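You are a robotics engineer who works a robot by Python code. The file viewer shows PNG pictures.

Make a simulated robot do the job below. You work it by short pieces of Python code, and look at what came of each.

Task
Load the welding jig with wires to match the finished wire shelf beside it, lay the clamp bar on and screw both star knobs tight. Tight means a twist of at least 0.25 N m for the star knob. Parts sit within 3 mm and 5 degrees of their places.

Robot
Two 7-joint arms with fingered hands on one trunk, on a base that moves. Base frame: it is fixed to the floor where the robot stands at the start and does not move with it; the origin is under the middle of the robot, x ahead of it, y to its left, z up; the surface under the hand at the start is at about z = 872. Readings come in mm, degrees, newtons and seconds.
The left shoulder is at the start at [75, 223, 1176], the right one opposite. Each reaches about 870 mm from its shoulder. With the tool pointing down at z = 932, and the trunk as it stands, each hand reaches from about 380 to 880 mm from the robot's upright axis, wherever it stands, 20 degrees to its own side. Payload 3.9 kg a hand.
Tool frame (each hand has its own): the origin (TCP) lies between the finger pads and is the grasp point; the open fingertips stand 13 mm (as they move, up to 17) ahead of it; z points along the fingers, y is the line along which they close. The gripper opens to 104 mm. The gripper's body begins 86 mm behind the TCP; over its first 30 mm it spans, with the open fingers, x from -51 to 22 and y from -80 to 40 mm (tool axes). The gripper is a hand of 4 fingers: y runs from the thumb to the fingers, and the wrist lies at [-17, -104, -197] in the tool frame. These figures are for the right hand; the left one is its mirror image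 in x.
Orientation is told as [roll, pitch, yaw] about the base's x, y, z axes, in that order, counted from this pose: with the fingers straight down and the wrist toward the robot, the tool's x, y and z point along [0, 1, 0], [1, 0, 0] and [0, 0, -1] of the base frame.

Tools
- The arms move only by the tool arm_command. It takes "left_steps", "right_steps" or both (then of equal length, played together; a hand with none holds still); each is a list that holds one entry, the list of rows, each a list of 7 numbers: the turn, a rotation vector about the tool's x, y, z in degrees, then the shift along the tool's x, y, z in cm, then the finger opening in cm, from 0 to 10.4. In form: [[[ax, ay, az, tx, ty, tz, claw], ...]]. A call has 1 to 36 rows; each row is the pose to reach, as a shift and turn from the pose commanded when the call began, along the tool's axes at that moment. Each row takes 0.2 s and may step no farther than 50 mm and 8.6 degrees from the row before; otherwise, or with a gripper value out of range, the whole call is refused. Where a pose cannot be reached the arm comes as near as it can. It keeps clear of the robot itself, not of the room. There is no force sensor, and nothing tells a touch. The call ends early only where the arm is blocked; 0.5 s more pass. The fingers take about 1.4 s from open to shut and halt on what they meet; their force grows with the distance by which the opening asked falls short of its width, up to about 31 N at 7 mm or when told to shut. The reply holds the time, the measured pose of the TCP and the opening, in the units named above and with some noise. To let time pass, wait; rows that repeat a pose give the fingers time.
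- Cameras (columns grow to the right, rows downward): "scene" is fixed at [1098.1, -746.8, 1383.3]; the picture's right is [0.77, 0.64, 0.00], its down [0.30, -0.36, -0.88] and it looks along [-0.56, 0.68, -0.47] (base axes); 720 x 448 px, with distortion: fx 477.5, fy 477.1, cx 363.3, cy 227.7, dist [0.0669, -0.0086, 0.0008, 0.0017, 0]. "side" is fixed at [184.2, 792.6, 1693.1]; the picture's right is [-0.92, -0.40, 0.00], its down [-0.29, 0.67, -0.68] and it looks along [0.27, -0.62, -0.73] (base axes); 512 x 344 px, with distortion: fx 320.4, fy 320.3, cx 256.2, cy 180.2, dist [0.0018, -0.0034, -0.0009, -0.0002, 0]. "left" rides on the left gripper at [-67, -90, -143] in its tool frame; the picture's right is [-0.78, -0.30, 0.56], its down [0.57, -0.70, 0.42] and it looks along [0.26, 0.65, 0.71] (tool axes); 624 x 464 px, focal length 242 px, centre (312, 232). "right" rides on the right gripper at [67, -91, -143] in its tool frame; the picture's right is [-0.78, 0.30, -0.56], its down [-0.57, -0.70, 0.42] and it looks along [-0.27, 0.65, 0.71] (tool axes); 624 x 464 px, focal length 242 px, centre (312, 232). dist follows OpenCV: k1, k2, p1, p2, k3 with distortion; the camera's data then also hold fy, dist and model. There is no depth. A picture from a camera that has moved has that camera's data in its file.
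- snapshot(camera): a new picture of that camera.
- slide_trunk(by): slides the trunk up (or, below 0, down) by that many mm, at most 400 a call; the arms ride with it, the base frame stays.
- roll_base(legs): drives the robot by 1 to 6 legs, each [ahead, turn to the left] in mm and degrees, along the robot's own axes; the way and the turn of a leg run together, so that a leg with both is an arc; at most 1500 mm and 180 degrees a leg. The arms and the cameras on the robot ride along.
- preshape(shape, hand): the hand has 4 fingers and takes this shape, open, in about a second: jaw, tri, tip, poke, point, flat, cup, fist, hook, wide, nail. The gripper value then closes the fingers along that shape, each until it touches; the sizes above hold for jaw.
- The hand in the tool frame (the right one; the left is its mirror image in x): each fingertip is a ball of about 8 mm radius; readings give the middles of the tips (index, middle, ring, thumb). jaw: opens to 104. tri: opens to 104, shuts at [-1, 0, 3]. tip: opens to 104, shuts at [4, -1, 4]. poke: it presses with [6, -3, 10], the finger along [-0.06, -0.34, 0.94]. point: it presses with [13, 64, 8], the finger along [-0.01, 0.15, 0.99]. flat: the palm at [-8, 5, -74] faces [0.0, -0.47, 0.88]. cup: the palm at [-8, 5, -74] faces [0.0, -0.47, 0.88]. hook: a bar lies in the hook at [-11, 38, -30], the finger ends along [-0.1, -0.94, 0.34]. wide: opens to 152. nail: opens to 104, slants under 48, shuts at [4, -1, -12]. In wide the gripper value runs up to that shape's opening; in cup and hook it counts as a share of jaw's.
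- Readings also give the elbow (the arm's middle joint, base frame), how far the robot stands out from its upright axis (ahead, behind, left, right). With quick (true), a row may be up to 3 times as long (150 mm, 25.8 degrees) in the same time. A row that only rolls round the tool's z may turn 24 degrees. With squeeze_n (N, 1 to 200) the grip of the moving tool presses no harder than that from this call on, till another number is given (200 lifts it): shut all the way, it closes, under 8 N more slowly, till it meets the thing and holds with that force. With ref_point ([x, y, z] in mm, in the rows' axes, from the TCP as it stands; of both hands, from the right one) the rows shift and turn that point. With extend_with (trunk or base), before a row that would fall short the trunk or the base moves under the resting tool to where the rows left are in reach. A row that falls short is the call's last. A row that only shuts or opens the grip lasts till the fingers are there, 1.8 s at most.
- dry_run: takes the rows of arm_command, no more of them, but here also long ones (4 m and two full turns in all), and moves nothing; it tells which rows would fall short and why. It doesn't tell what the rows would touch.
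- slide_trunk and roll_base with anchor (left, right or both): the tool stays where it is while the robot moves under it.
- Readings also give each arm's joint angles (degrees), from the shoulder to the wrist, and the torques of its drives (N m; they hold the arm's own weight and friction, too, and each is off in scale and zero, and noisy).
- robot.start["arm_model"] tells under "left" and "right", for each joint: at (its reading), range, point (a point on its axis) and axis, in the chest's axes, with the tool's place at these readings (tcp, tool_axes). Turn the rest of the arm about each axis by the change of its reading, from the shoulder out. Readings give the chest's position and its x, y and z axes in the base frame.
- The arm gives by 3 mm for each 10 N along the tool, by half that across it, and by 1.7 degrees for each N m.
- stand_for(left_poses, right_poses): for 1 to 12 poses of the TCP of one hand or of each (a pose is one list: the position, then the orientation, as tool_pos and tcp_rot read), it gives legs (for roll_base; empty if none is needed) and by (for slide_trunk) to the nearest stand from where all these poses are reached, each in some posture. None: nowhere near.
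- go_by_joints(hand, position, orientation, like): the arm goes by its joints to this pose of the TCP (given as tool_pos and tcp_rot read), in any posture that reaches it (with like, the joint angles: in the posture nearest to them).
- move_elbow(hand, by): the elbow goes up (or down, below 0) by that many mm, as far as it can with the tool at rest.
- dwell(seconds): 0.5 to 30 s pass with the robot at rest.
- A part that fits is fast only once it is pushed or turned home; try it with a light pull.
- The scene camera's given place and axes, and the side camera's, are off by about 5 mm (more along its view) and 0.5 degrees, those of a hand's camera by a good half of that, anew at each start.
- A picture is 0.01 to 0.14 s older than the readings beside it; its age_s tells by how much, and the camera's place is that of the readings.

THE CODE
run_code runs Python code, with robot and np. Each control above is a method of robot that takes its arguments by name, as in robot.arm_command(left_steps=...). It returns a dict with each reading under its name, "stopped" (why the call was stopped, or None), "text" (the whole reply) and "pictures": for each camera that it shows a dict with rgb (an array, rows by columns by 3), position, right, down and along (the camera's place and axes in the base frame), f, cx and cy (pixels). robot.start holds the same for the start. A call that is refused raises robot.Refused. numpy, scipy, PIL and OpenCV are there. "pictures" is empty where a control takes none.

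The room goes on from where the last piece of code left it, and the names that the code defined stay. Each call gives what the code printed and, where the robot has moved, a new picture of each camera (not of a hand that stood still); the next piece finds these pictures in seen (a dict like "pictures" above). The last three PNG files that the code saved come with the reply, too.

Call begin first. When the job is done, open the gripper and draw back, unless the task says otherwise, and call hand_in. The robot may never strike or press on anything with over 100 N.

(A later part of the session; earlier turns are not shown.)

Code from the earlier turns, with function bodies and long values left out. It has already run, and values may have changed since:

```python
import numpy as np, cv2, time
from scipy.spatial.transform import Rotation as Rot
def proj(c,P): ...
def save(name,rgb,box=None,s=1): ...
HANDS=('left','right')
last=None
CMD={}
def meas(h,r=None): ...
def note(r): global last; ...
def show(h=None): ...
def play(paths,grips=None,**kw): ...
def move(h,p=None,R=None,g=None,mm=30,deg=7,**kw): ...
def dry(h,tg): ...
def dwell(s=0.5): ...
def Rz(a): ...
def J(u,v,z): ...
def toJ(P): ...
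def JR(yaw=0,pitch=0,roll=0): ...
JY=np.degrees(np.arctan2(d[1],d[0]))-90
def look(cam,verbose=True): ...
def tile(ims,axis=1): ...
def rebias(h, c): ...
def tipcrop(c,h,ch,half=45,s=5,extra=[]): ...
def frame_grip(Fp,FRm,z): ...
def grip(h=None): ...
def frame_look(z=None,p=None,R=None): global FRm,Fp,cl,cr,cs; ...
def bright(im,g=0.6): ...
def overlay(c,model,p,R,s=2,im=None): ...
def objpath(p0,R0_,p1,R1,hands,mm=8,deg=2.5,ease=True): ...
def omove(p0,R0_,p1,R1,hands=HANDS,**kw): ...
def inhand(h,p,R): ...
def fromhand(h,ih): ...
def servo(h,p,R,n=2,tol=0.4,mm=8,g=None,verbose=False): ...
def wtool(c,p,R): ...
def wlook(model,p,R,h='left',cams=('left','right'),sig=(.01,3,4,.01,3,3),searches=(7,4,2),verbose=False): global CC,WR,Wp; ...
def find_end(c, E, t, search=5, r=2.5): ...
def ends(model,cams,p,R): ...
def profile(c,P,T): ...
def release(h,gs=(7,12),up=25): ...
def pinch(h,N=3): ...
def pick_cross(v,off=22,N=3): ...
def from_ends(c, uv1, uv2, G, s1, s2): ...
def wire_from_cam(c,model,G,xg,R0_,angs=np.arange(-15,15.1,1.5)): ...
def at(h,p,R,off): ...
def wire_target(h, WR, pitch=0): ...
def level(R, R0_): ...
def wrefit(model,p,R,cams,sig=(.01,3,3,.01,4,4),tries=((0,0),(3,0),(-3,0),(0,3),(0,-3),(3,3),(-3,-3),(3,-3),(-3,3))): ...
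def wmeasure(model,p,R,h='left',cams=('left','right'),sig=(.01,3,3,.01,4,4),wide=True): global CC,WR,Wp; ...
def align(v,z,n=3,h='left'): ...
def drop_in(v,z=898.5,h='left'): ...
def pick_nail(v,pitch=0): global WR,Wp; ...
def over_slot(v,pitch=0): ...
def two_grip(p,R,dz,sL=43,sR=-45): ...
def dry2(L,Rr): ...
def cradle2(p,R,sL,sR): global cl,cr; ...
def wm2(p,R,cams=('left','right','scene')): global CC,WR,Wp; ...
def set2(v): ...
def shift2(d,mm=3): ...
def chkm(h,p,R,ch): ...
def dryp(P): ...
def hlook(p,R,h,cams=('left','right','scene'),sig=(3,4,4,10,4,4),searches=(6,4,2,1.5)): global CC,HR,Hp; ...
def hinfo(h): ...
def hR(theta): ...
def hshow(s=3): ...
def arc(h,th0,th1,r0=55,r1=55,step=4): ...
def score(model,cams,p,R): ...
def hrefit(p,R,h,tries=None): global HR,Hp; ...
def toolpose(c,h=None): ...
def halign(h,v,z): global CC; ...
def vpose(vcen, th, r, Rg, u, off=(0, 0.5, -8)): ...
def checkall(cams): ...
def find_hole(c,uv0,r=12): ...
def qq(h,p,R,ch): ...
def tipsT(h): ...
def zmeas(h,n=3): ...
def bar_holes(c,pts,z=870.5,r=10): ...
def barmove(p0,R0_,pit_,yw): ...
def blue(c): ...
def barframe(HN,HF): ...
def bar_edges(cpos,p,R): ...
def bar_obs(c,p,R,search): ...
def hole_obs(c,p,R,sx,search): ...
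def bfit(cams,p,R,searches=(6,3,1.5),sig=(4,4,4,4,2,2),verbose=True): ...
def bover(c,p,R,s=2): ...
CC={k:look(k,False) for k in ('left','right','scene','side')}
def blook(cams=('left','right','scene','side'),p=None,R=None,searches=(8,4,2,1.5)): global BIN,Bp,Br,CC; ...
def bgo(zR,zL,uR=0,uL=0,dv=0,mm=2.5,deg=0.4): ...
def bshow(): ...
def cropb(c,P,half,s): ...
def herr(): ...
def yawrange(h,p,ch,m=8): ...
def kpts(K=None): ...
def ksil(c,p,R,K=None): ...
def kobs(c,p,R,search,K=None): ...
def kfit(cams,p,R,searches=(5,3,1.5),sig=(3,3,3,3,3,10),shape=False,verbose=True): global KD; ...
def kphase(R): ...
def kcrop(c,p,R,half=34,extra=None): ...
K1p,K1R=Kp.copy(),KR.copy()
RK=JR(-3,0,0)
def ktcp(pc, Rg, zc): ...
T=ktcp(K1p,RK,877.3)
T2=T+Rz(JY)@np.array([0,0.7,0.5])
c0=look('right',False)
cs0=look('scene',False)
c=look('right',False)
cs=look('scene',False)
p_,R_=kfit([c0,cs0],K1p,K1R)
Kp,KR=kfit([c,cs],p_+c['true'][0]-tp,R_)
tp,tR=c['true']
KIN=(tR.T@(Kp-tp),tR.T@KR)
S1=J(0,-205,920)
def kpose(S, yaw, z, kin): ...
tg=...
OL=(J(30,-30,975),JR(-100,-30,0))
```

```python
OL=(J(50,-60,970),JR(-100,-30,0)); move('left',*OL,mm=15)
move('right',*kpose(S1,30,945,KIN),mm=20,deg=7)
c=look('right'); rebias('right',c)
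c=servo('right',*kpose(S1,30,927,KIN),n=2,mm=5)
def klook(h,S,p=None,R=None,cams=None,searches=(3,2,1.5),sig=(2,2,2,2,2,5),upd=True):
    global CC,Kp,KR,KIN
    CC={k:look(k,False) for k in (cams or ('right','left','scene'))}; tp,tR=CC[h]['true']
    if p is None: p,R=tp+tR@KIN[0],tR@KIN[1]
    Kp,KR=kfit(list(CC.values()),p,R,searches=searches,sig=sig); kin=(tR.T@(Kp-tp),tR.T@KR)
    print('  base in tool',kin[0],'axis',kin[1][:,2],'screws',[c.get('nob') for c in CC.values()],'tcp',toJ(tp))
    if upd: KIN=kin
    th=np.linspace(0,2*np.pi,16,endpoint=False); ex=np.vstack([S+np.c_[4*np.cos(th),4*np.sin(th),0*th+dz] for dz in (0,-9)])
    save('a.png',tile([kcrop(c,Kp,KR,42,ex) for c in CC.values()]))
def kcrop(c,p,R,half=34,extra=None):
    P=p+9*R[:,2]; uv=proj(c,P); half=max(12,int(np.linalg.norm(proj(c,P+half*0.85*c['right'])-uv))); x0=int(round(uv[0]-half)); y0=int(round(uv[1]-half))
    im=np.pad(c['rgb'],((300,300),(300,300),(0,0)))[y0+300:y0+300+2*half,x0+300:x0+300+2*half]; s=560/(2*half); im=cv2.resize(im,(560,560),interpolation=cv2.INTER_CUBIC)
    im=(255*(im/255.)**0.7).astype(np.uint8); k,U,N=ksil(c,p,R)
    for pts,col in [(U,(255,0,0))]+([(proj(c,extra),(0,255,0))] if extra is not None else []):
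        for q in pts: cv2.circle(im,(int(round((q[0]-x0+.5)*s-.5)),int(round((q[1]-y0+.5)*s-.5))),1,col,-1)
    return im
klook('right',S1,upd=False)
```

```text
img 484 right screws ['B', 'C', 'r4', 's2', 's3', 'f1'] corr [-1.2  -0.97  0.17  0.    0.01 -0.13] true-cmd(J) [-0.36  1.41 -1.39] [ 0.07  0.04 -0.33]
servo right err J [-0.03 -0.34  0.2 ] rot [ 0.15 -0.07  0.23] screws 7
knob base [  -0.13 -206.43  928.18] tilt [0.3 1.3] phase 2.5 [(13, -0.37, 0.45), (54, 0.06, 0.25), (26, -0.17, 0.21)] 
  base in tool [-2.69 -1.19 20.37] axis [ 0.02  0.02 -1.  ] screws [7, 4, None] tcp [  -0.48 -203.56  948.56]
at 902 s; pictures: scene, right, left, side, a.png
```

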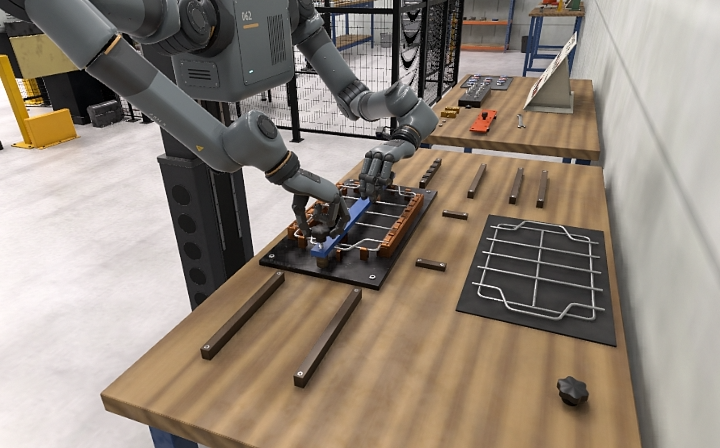

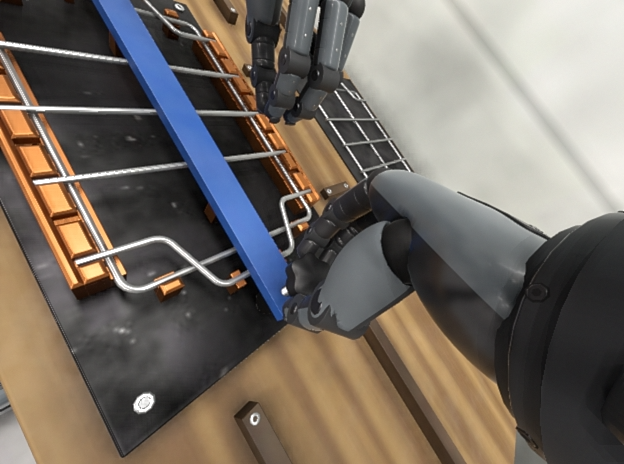

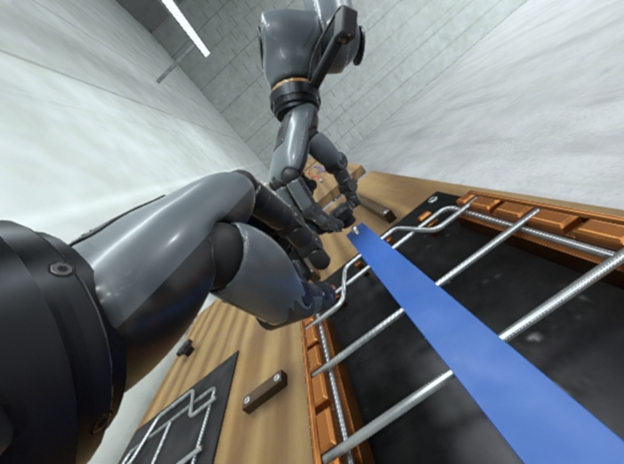

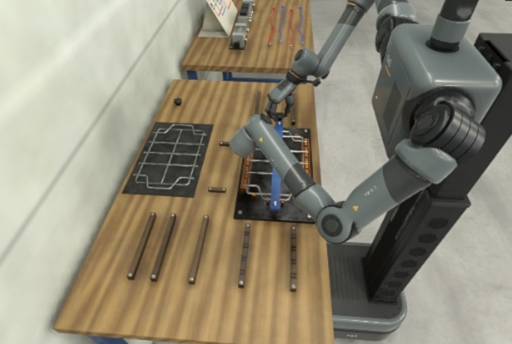

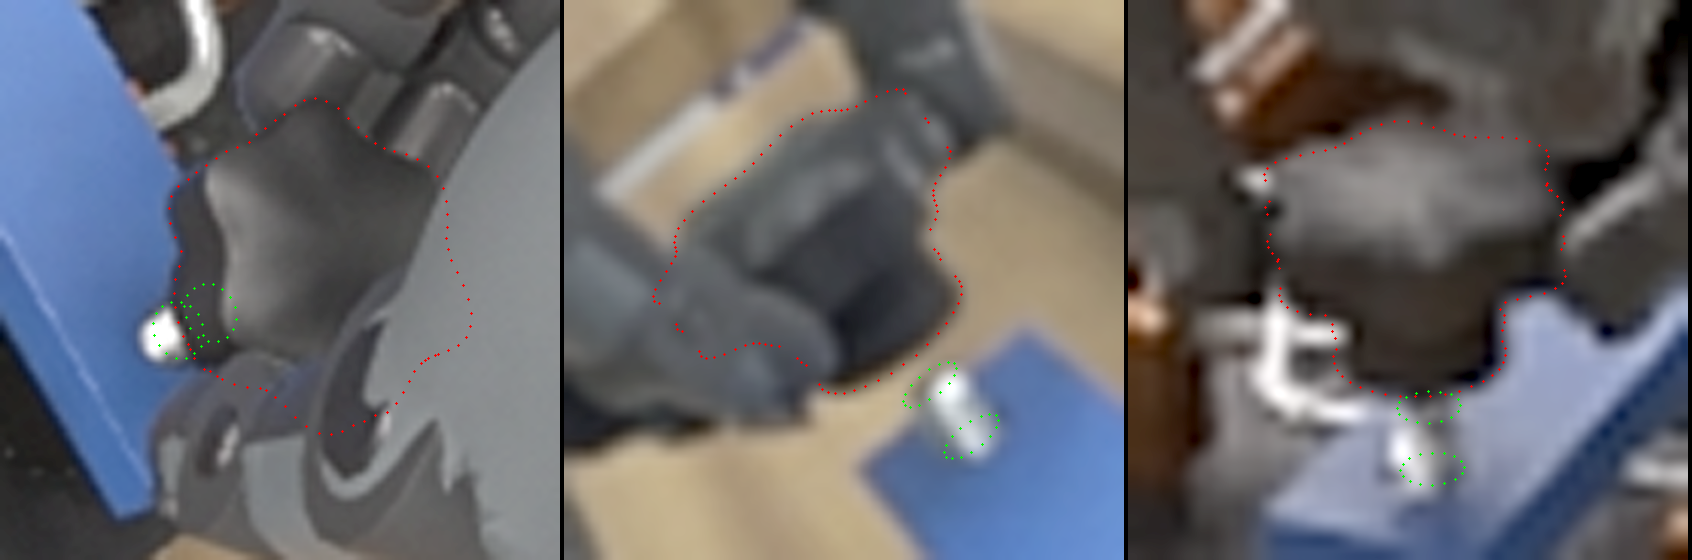

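```python
KIN=(np.array([-2.3,-0.9,20.8]),KIN[1])
rebias('right',CC['right'])
for z in (922,920,918.5,917):
    move('right',*kpose(S1,30,z,KIN),mm=2); dwell(0.6); print(z,np.round(last['right_joint torques'],2),last['right_gripper_width'])
    klook('right',S1,upd=False)
    if Kp[2]-z>1.8: break
```

```text
922 [ 3.33  7.    7.15  1.65 -0.22  0.31  0.09] 28.0
knob base [   0.32 -205.01  922.13] tilt [0.9 2. ] phase 0.2 [(18, -0.21, 0.22), (49, 0.01, 0.3), (27, -0.13, 0.19)] 
  base in tool [-2.35 -1.29 20.78] axis [ 0.02  0.03 -1.  ] screws [5, 4, None] tcp [   0.22 -202.23  942.89]
920 [ 3.49  6.9   7.29  1.54 -0.22  0.31  0.1 ] 28.1
knob base [   0.19 -205.17  919.87] tilt [1.  1.7] phase 0.3 [(20, -0.22, 0.25), (50, 0.02, 0.28), (23, -0.23, 0.24)] 
  base in tool [-2.18 -1.45 20.57] axis [ 0.01  0.03 -1.  ] screws [5, 4, None] tcp [   0.33 -202.47  940.44]
918.5 [ 3.19  6.44  7.36  2.01 -0.27  0.35  0.11] 28.1
knob base [   0.34 -205.4   918.63] tilt [0.8 1.6] phase 0.1 [(20, -0.22, 0.22), (46, 0.02, 0.28), (26, -0.16, 0.19)] 
  base in tool [-2.16 -1.37 20.56] axis [ 0.01  0.03 -1.  ] screws [5, 4, None] tcp [   0.43 -202.77  939.18]
917 [ 2.93  5.44  7.66  3.06 -0.43  0.79  0.21] 28.5
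knob base [  -0.09 -205.92  916.34] tilt [1.9 2.2] phase 1.6 [(19, -0.31, 0.31), (45, -0.13, 0.33), (22, -0.13, 0.18)] 
  base in tool [-2.71 -1.56 20.62] axis [ 0.01  0.05 -1.  ] screws [5, 4, None] tcp [  -0.12 -202.72  936.95]
at 907 s; pictures: scene, right, side, a.png
```

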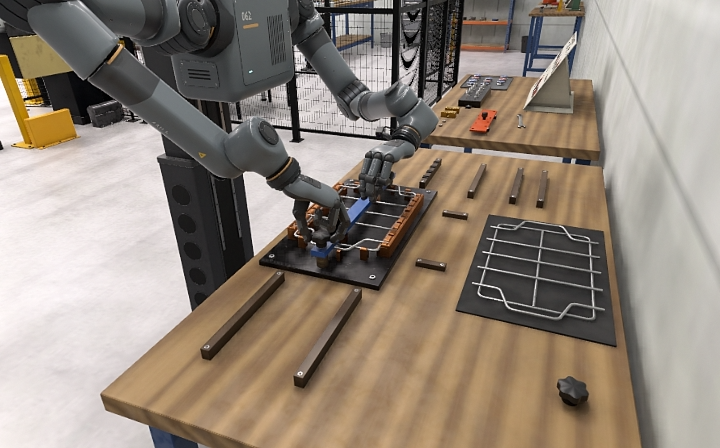

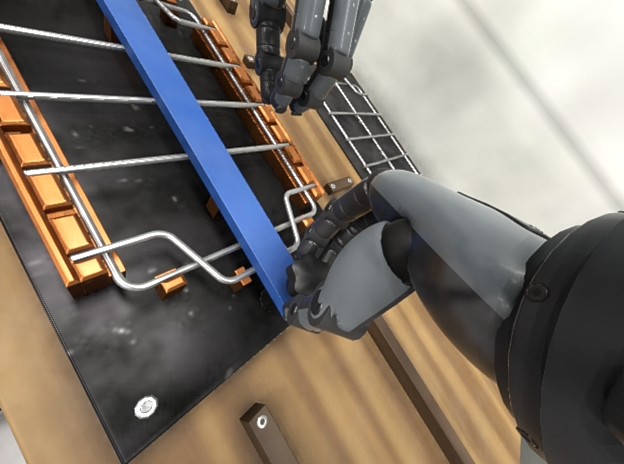

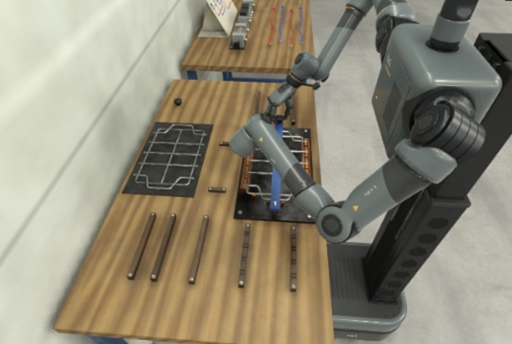

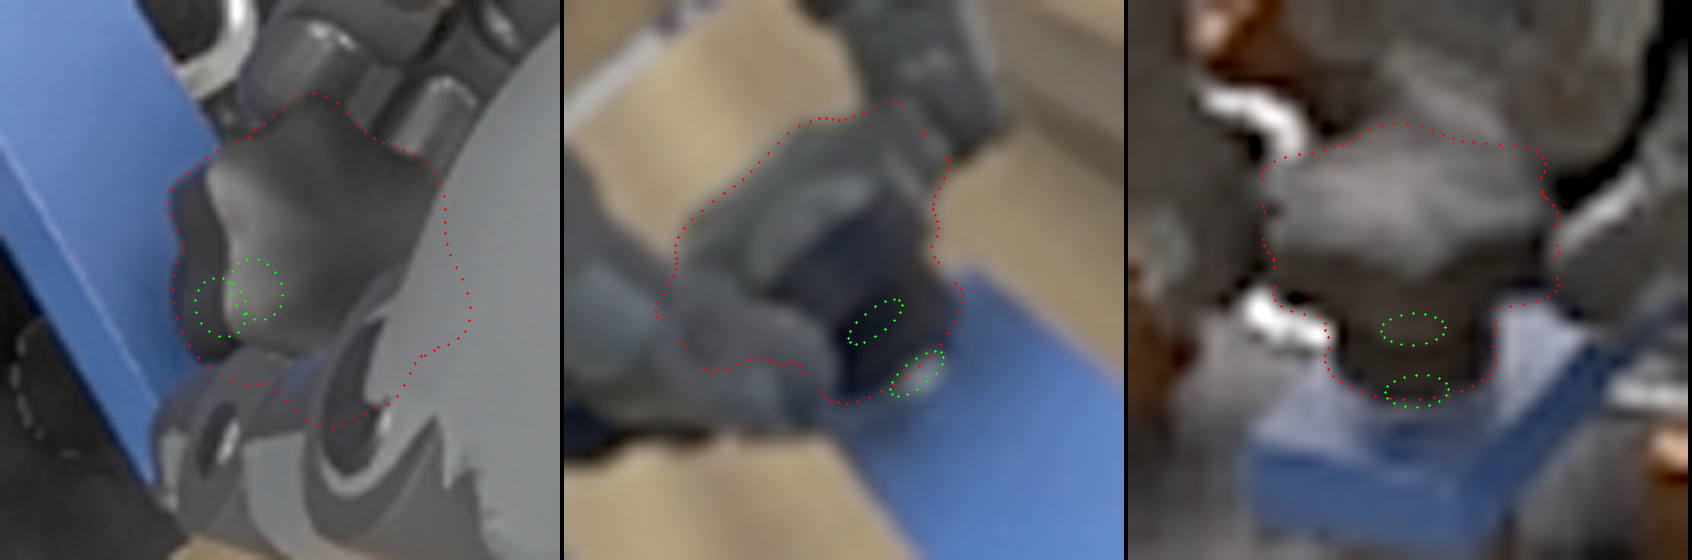

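```python
for z in (916,915,914,913):
    move('right',*kpose(S1,30,z,KIN),mm=2); dwell(0.6); print(z,np.round(last['right_joint torques'],2),last['right_gripper_width'],np.round(last['right_elbow']),round(meas('right')[0][2]-CMD['right'][0][2],1))
    klook('right',S1,upd=False)
    if Kp[2]-z>1.3: break
```

```text
916 [ 3.07  5.87  7.86  3.3  -0.38  0.65  0.2 ] 28.5 [ 293. -474. 1364.] 0.8
knob base [  -0.17 -205.92  916.34] tilt [1.4 1.9] phase 1.1 [(21, -0.26, 0.26), (44, -0.09, 0.37), (20, -0.12, 0.26)] 
  base in tool [-2.65 -1.63 20.54] axis [ 0.01  0.04 -1.  ] screws [5, 4, None] tcp [  -0.13 -202.72  936.87]
915 [ 2.98  5.79  6.72  3.   -0.3   0.77  0.2 ] 28.7 [ 295. -477. 1363.] 1.5
knob base [  -0.15 -205.88  916.37] tilt [2.  2.4] phase 1.8 [(19, -0.29, 0.31), (47, -0.14, 0.36), (21, -0.15, 0.2)] 
  base in tool [-2.84 -1.61 20.28] axis [ 0.01  0.05 -1.  ] screws [5, 4, None] tcp [  -0.23 -202.51  936.64]
at 908 s; pictures: scene, side, a.png
```

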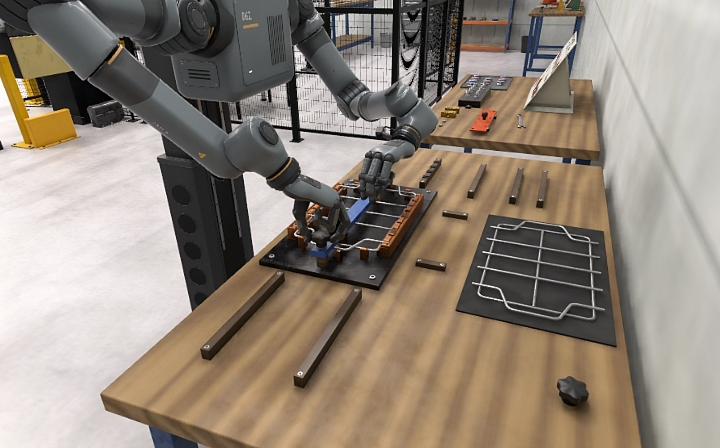

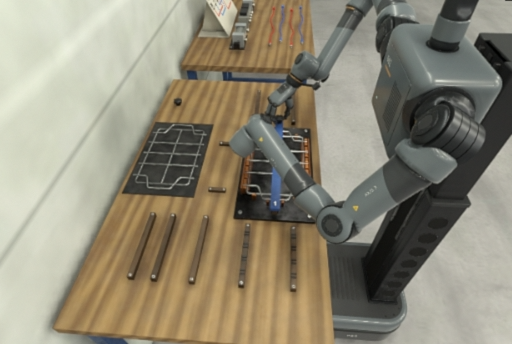

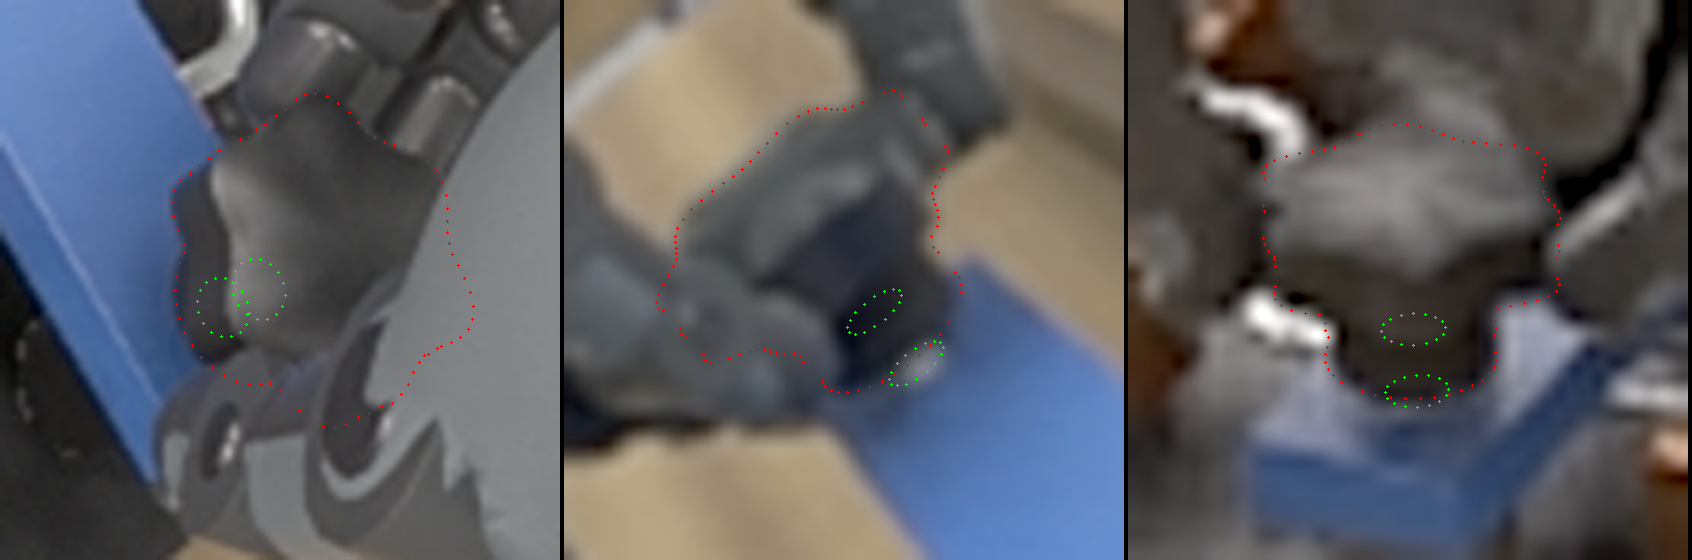

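```python
KIN=(np.array([-2.3,-1.0,20.5]),KIN[1])
def turn(h,S,y0,y1,z0,z1=None,step=8,g=None,off=None,**kw):
    n=int(np.ceil(abs(y1-y0)/step)); z1=z0 if z1 is None else z1; kin=KIN if off is None else (np.array(off,float),)
    path=[kpose(S,y0+(y1-y0)*t,z0+(z1-z0)*t,kin) for t in np.arange(1,n+1)/n]
    return play({h:path},None if g is None else {h:g},**kw)
turn('right',S1,30,-60,915.4,915.1,step=6); dwell(0.6)
print(np.round(last['right_joint torques'],2),last['right_gripper_width'],np.round(last['right_elbow']),meas('right')[0]-CMD['right'][0])
klook('right',S1,upd=False); show()
```

```text
[ 4.97  4.75  8.13  4.81 -1.42 -0.15  0.22] 29.4 [ 336. -452. 1228.] [-1.77  0.66  2.2 ]
knob base [  -0.34 -204.44  916.71] tilt [ 0.1 -0.2] phase 31.4 [(21, -0.01, 0.07), (17, -0.08, 0.13), (1, 0.01, 0.01)] 
  base in tool [-2.6  -1.66 19.89] axis [-0.    0.01 -1.  ] screws [6, 4, None] tcp [   2.75 -204.5   936.59]
left pos [518.4 -34.7 969.5] rot [-0.1, -30.0, -81.0] w 10.1 q [ 29.4  15.3 -40.3  97.5  82.9 -61.3 -53.6] elb [ 186.6  301.8 1057.2]
right pos [ 518.9 -186.4  937.8] rot [-0.1, -0.1, -41.0] w 29.4 q [ 18.8  78.8 -60.  139.4  21.9 -96.9 131. ] elb [ 336.2 -452.2 1227.5]
at 913 s; pictures: scene, right, side, a.png
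```

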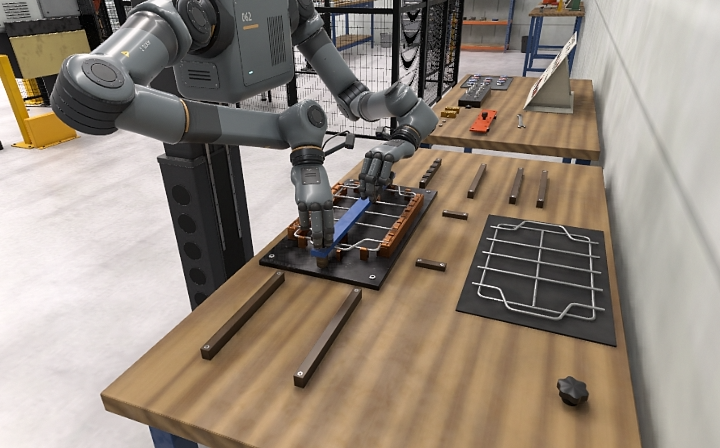

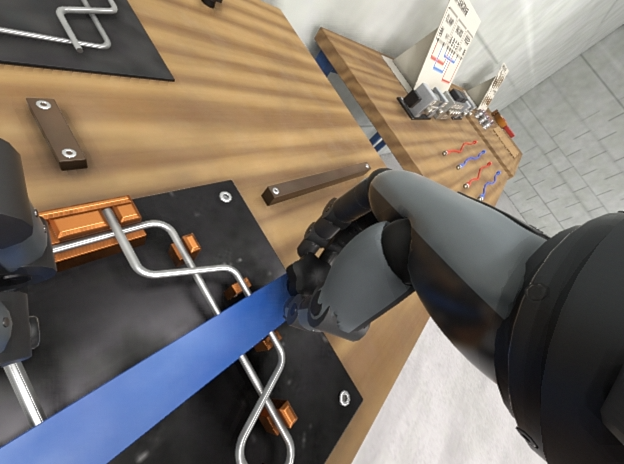

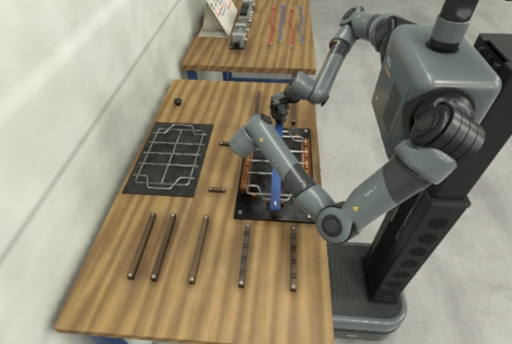

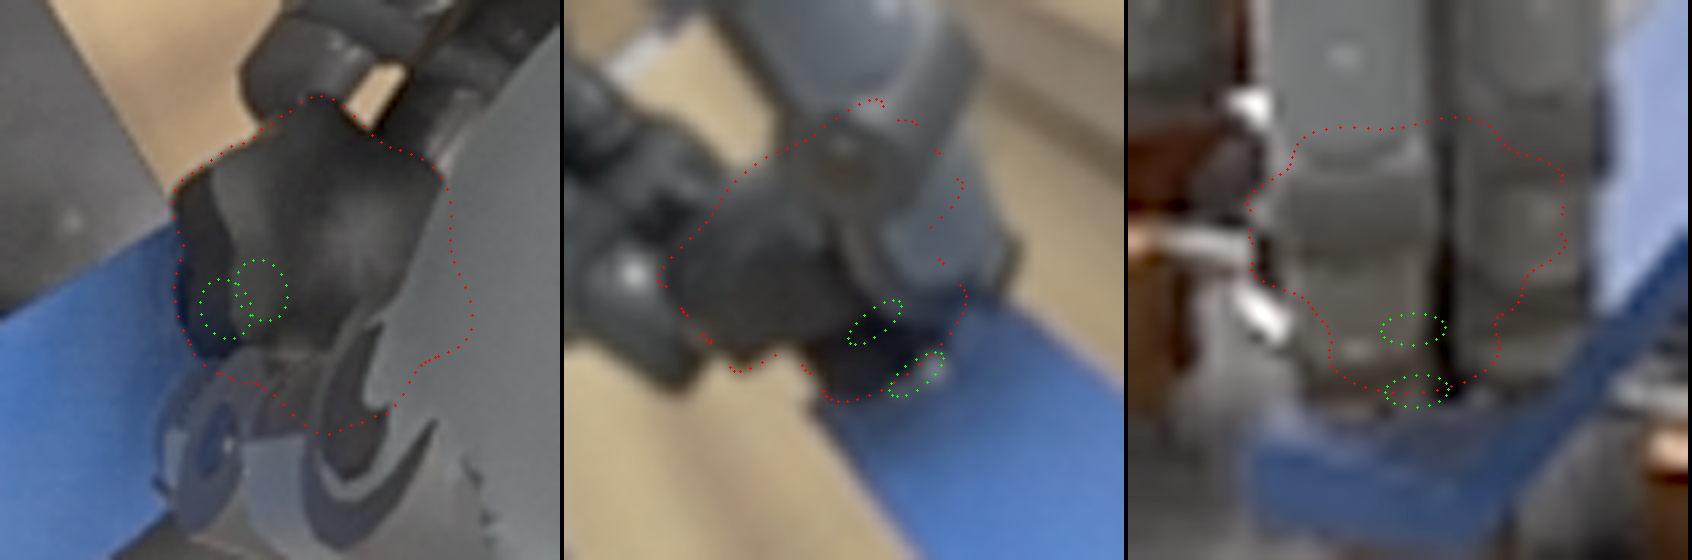

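```python
OL=(J(50,0,965),JR(-100,-35,0)); move('left',*OL,mm=15); dwell(0.6)
a=look('left',False); r0=look('right',False); z0=meas('right')[0][2]
move('right',*kpose(S1,-60,920,KIN),mm=1.5); dwell(0.8)
b=look('left',False); r1=look('right',False); print(z0,meas('right')[0][2],toJ(r0['true'][0]),toJ(r1['true'][0]),np.round(last['right_joint torques'],2))
move('right',*kpose(S1,-60,915.5,KIN),mm=1.5); dwell(0.5)
save('a.png',tile([kcrop(c,J(0,-205,916.4),KR,42) for c in (a,b)]+[kcrop(r1,J(0,-205,916.4),KR,42)]))
```

```text
937.8 938.4 [   2.58 -204.36  936.53] [   3.11 -204.59  937.96] [ 6.77  5.32 11.66  5.6  -2.8  -0.94  0.32]
at 918 s; pictures: scene, left, side, a.png
```

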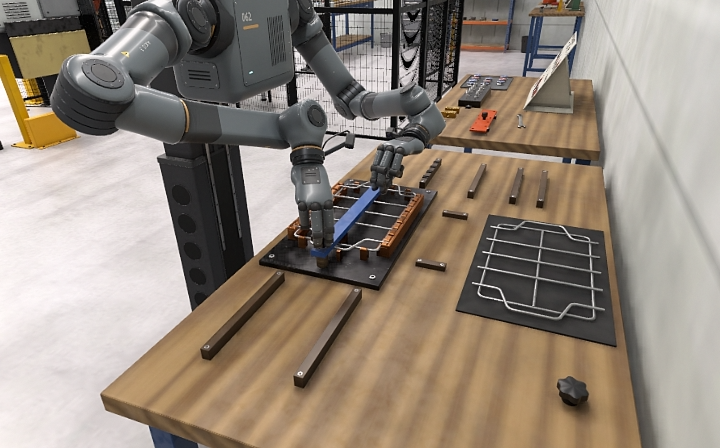

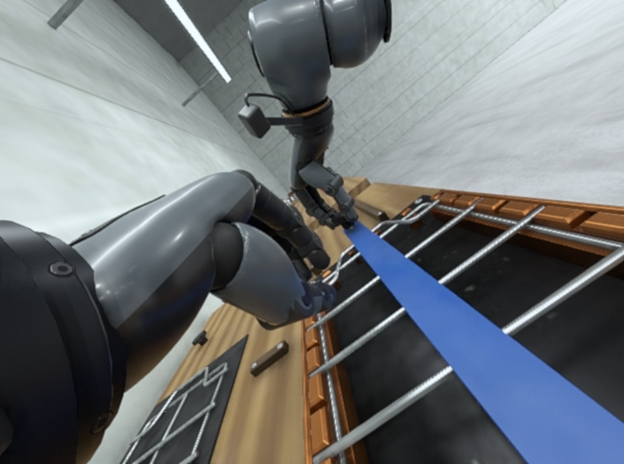

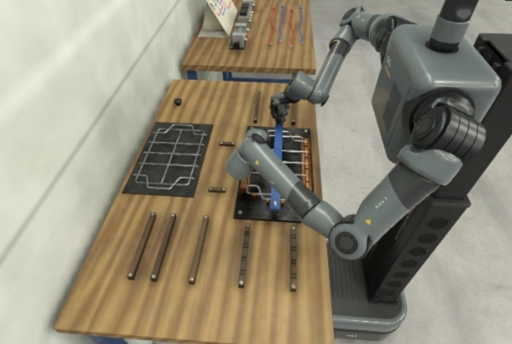

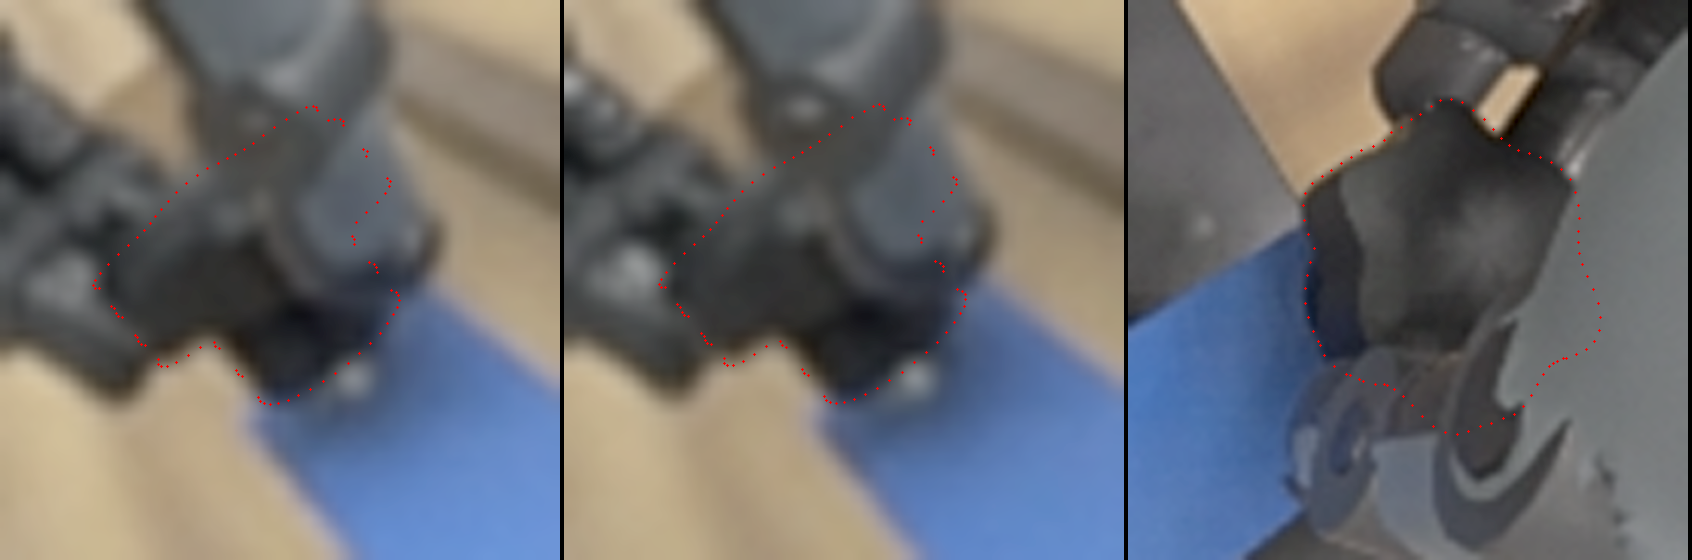

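```python
play({'right':[CMD['right']]*4},{'right':56}); grip()
KZ=916.2
ER={}
y=-60
for y1 in (-60,-15,30,75,120):
    if y1!=y: turn('right',S1,y,y1,KZ)
    y=y1; dwell(0.6); c=look('right',False); ER[y]=c['true'][0]-CMD['right'][0]
    p_,R_=kfit([c],J(0,-205,KZ),Rz(JY+31),sig=(1,1,1,0.1,0.1,10),searches=(3,2,1.5))
    print(y,c['nob'],ER[y]@Rz(JY),np.round(last['right_joint angles']),np.round(last['right_joint torques'],2))
cl=look('left',False); cs=look('scene',False)
save('a.png',tile([kcrop(k,J(0,-205,KZ),Rz(JY+31),42) for k in (c,cl,cs)]))
```

```text
left w 10.1 [[-8.5, 14.0, 3.8], [11.3, 12.3, 3.9], [0.6, -13.7, 3.0]]
right w 56.5 [[9.4, 36.0, 4.2], [-11.3, 36.3, 4.3], [-0.8, -36.1, 2.9]]
knob base [  -0.04 -205.03  916.21] tilt [-0. -0.] phase 32.9 [(43, 0.01, 0.11)] 
-60 6 [0.78 0.7  0.55] [ 19.  79. -60. 139.  22. -97. 131.] [ 4.87  4.47  7.77  4.88 -1.15 -0.54  0.1 ]
knob base [   0.07 -205.26  916.22] tilt [ 0. -0.] phase 32.5 [(39, 0.01, 0.09)] 
-15 5 [0.58 0.33 0.32] [ 11.  99. -62. 141.   5. -54. 105.] [ 3.34  5.57  6.76  3.73 -0.9  -0.27  0.16]
knob base [  -0.14 -205.48  916.1 ] tilt [-0.  0.] phase 33.1 [(24, 0.03, 0.08)] 
30 6 [0.23 0.16 0.22] [ 13. 108. -63. 133.   8. -11.  70.] [ 3.21  6.49  7.09  1.74 -0.27  0.33  0.14]
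knob base [   0.06 -205.68  916.06] tilt [0. 0.] phase 31.8 [(41, -0.01, 0.1)] 
75 6 [ 0.63 -0.08 -0.06] [ 40. 102. -69. 125. 123. -34. -67.] [ 5.2   6.25  8.79  0.16 -0.08  0.31  0.18]
knob base [  -0.09 -205.72  916.13] tilt [-0. -0.] phase 31.5 [(32, -0.05, 0.29)] 
120 5 [0.58 0.65 0.19] [  49.   89.  -71.  112.  126.  -68. -100.] [ 7.02  5.75  9.69 -0.09  0.18 -0.22  0.15]
at 929 s; pictures: scene, right, side, a.png
```

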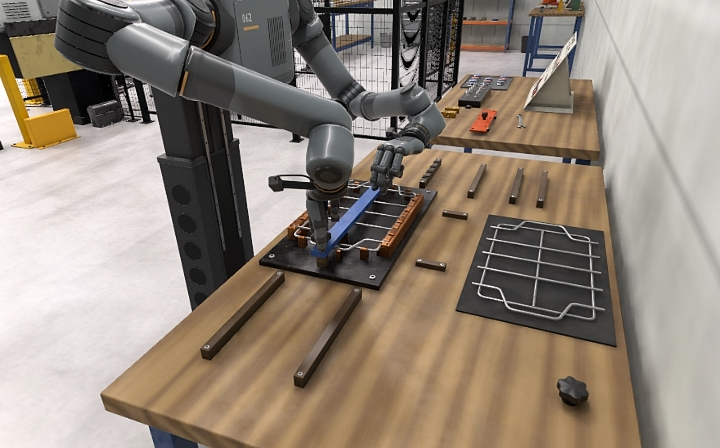

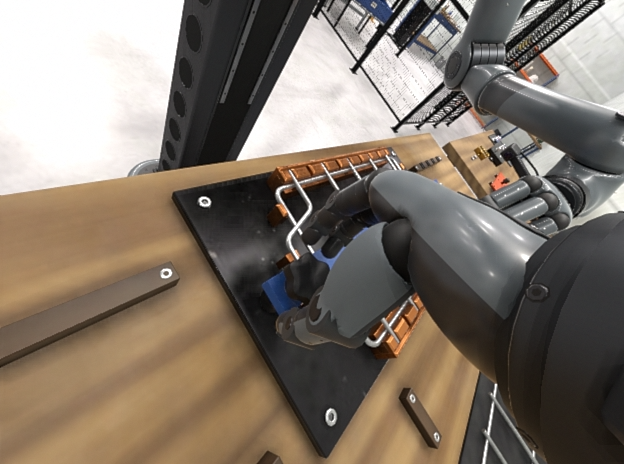

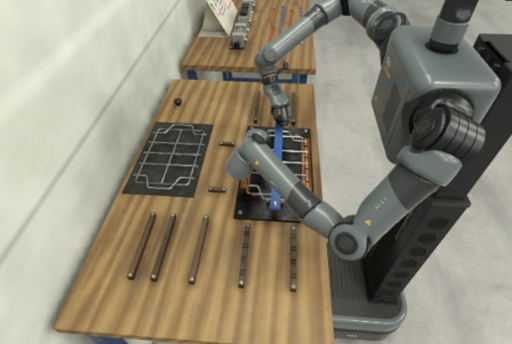

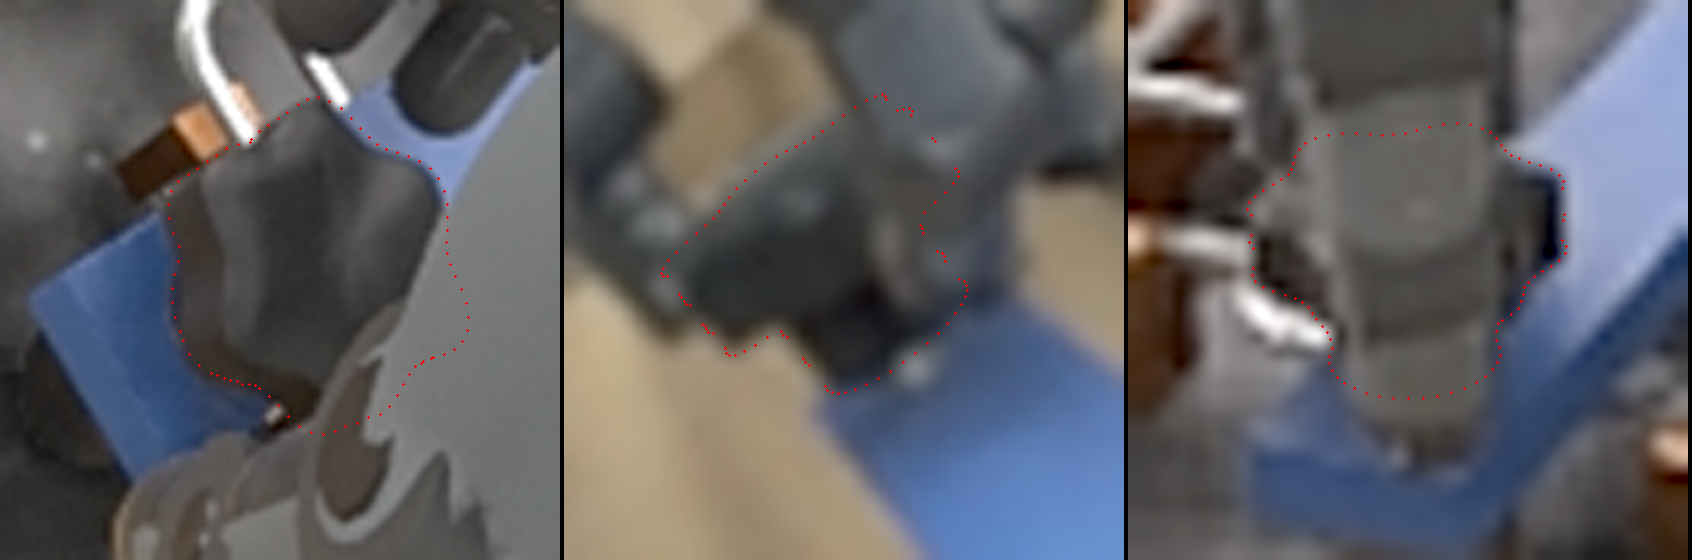

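```python
r=robot.move_elbow(hand='right',by=-220); note(r); show()
def kmeas(cams,S,z,ph0=None,sz=0.7):
    best=None
    for ph in ([ph0] if ph0 is not None else [])+[0,12,24,36,48]:
        p_,R_=kfit(cams,np.array([S[0],S[1],z]),Rz(JY+ph),sig=(0.6,0.6,sz,0.1,0.1,15),searches=(2.5,1.5),verbose=False)
        A=np.vstack(kpts()); sc_=0
        for c in cams:
            ob=kobs(c,p_,R_,1.5)
            if ob:
                i,U,N=[np.array(a) for a in zip(*ob)]; e=((proj(c,p_+A[i]@R_.T)-U)*N).sum(1); sc_+=np.exp(-(e/0.4)**2).sum()
        if best is None or sc_>best[0]+0.5: best=(sc_,p_,R_)
    return kphase(best[2]),best[1][2],best[0]
w30=lambda a:(a+30)%60-30
KS={}
def stroke(h,S,y0,y1,sq=10,seg=45,pitch=1.25):
    st_=KS[h]
    play({h:[CMD[h]]*5},{h:0},squeeze_n=sq); y=y0; out=[]
    while y>y1+1e-6:
        y2=max(y1,y-seg); dz=pitch*(y-y2)/360
        turn(h,S,y,y2,st_['z'],st_['z']-dz,step=7.6); dwell(0.5); c=look(h,False)
        ex=st_['ph']-(y-y2); ph,z,sc_=kmeas([c],S,st_['z']-dz,ex%60); slip=w30(ph-ex)
        tR=meas(h)[1]; lag=np.degrees(Rot.from_matrix(tR@CMD[h][1].T).as_rotvec()[2])
        out.append('y%.0f slip%+.0f(%.0f) lag%+.1f w%.1f'%(y2,slip,sc_,lag,last[h+'_gripper_width'])); st_['z']-=dz; st_['ph']=ph if sc_>8 else ex%60; st_['turned']+=y-y2-(slip if sc_>8 else 0); y=y2
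        if sc_>8 and abs(slip)>7: print(out); return y,False
    print(out); return y,True
def back(h,S,y,ytop):
    st_=KS[h]; o=[k for k in HANDS if k!=h][0]
    play({h:[CMD[h]]*4},{h:56}); dwell(0.5)
    cams=[look(h,False),look(o,False),look('scene',False)]
    ph,z,sc_=kmeas(cams,S,st_['z'],st_['ph'],sz=1.5); print('  open: phase %.1f z %.2f (%.0f) est %.2f turned %.0f'%(ph,z,sc_,st_['z'],st_['turned']))
    st_['ph']=ph; st_['z']=0.5*(z+st_['z']); st_['cams']=cams
    y0=ytop+w30(ph-30-ytop)
    if y0!=y: turn(h,S,y,y0,st_['z'],step=8.4)
    return y0
KS['right']=dict(z=916.1,ph=32.0,turned=90)
KIN=(np.array([-1.8,-1.0,20.8]),KIN[1])
turn('right',S1,120,122,916.1)
y,ok=stroke('right',S1,122,-58); print(np.round(last['right_joint angles']))
y=back('right',S1,y,120); print(np.round(last['right_joint angles']))
```

```text
left pos [501.1  24.2 964.8] rot [0.3, -34.9, -81.3] w 10.1 q [ 22.9  20.6 -33.1  99.9  92.1 -65.5 -62.9] elb [ 149.7  319.8 1051.1]
right pos [ 516.1 -187.3  937.5] rot [0.2, 0.1, 138.6] w 56.5 q [   3.2   44.4   -1.7  111.8   86.1 -110.8  -88.6] elb [ 291.5 -393.9 1091.8]
['y77 slip+2(17) lag-0.2 w30.8', 'y32 slip+1(18) lag+0.0 w30.9', 'y-13 slip+0(16) lag-0.1 w31.2', 'y-58 slip-1(17) lag-0.1 w29.7']
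[-16.  11. -18. 128. -30. -97.  67.]
  open: phase 34.6 z 916.75 (49) est 915.48 turned 268
[  8.  62. -15. 111.  99. -98. -93.]
at 950 s; pictures: scene, right, side
```

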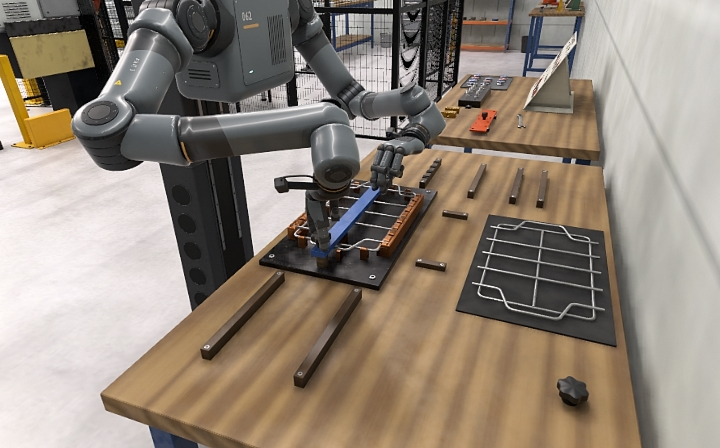

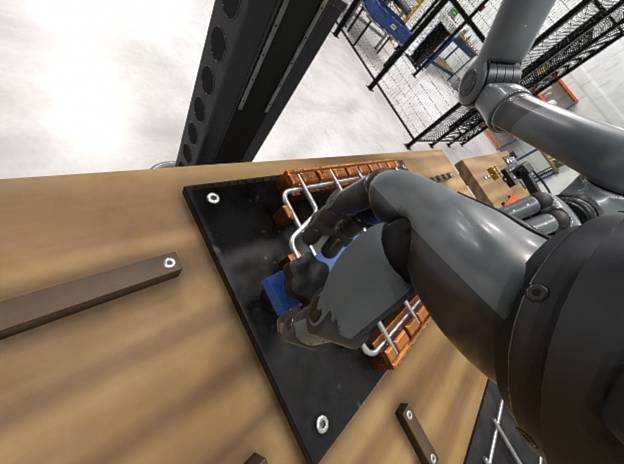

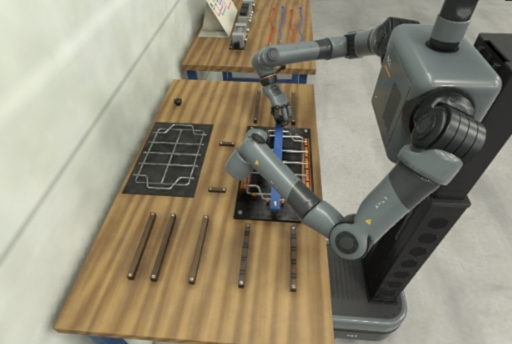

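```python
pics=[KS['right']['cams']]
for i in range(3):
    y,ok=stroke('right',S1,y,y-180)
    y=back('right',S1,y,120); pics.append(KS['right']['cams'])
    if not ok: break
save('a.png',tile([kcrop(p[1],J(0,-205,916.2),Rz(JY+33),42)[100:,50:510] for p in pics])); show()
```

```text
['y80 slip+1(20) lag+0.1 w29.9', 'y35 slip+2(19) lag+0.2 w29.7', 'y-10 slip-0(17) lag-0.1 w29.7', 'y-55 slip-0(17) lag+0.2 w29.1']
  open: phase 37.6 z 916.05 (60) est 915.49 turned 446
['y83 slip+1(18) lag-0.1 w29.0', 'y38 slip+1(17) lag+0.2 w29.4', 'y-7 slip+1(15) lag-0.1 w29.5', 'y-52 slip+0(17) lag-0.1 w29.7']
  open: phase 41.1 z 915.27 (60) est 915.14 turned 622
['y86 slip+1(20) lag+0.1 w31.0', 'y41 slip+1(19) lag-0.2 w30.8', 'y-4 slip+0(16) lag-0.2 w30.7', 'y-49 slip-0(20) lag+0.2 w30.7']
  open: phase 43.8 z 914.66 (65) est 914.58 turned 800
left pos [500.7  22.9 964.4] rot [0.3, -34.9, -81.3] w 10.1 q [ 22.9  20.6 -33.1 100.   92.1 -65.5 -62.8] elb [ 149.6  323.2 1048.6]
right pos [ 516.3 -187.4  934.8] rot [0.0, -0.1, 153.0] w 56.9 q [  14.1   65.6  -22.8  109.6  101.9  -98.1 -100. ] elb [ 339.7 -433.9 1177.5]
at 1003 s; pictures: scene, right, side, a.png
```

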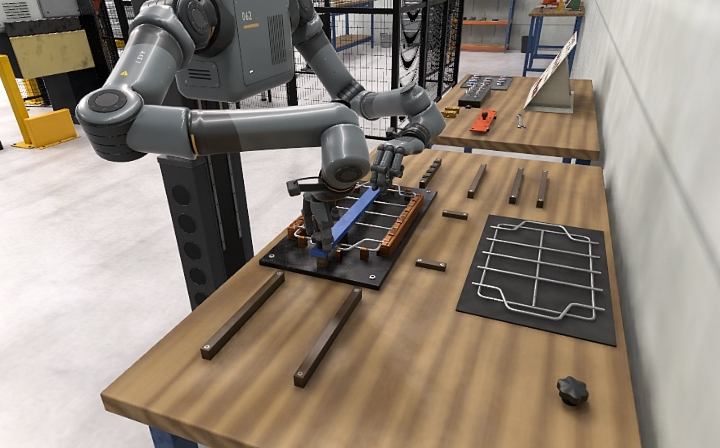

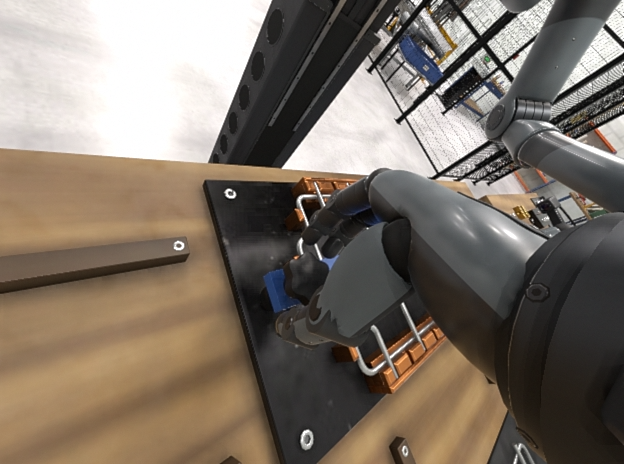

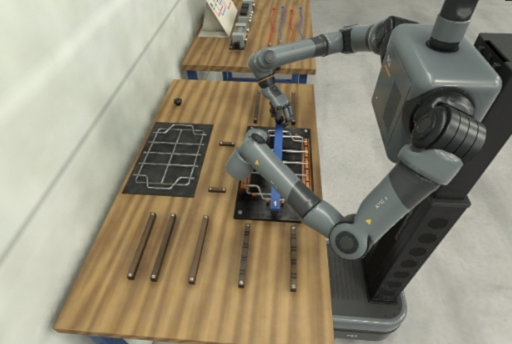

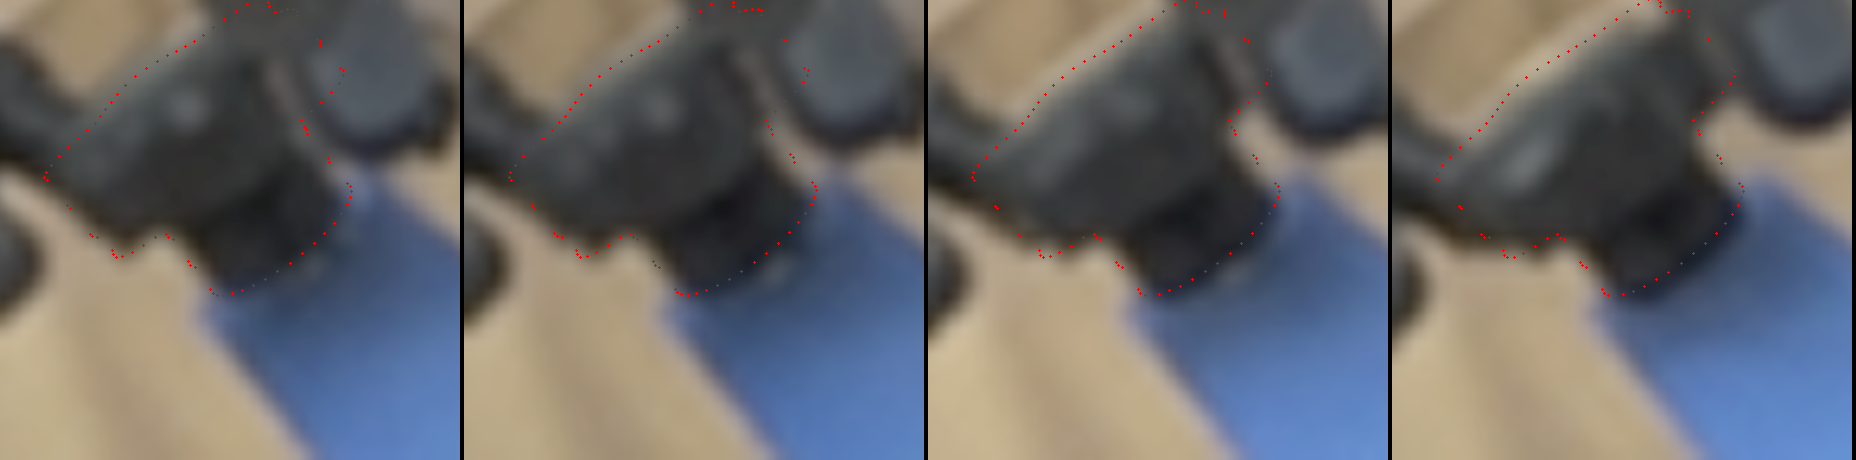

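```python
for i in range(9):
    y,ok=stroke('right',S1,y,max(y-180,-60))
    if not ok: break
    y=back('right',S1,y,115)
print(y,ok,KS['right']['z'],np.round(last['right_joint torques'],2)); grip()
CC={k:look(k,False) for k in ('right','left','scene')}
save('a.png',tile([kcrop(c,J(0,-205,KS['right']['z']),Rz(JY+KS['right']['ph']),42) for c in CC.values()]))
```

```text
['y89 slip+3(22) lag+0.2 w31.0', 'y44 slip-2(19) lag-0.1 w28.8', 'y-1 slip+2(12) lag-0.2 w28.8', 'y-46 slip+0(16) lag-0.0 w29.2']
  open: phase 47.4 z 913.91 (68) est 913.99 turned 977
['y92 slip+2(21) lag+0.1 w29.8', 'y47 slip-0(19) lag+0.1 w28.9', 'y2 slip+1(14) lag-0.2 w29.1', 'y-43 slip-2(17) lag-0.1 w28.8']
  open: phase 49.0 z 913.16 (80) est 913.33 turned 1155
['y94 slip+1(19) lag+0.0 w30.9', 'y49 slip+0(19) lag+0.0 w30.1', 'y4 slip+3(14) lag-0.3 w29.9', 'y-41 slip-1(17) lag+0.1 w30.0']
  open: phase 52.7 z 912.64 (83) est 912.62 turned 1332
['y98 slip+2(16) lag+0.1 w30.2', 'y53 slip+1(20) lag+0.3 w29.8', 'y8 slip+2(16) lag-0.2 w29.9', 'y-37 slip+9(14) lag+0.3 w29.2']
-37.25065388319996 False 912.0032235230474 [ 0.07  2.86  5.37  7.13 -1.01 -0.5   0.1 ]
left w 10.1 [[-8.5, 14.0, 3.8], [11.3, 12.3, 3.9], [0.6, -13.7, 3.0]]
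right w 29.2 [[9.4, 20.2, 4.5], [-10.6, 23.3, 3.9], [0.7, -25.2, 3.4]]
at 1068 s; pictures: scene, right, side, a.png
```

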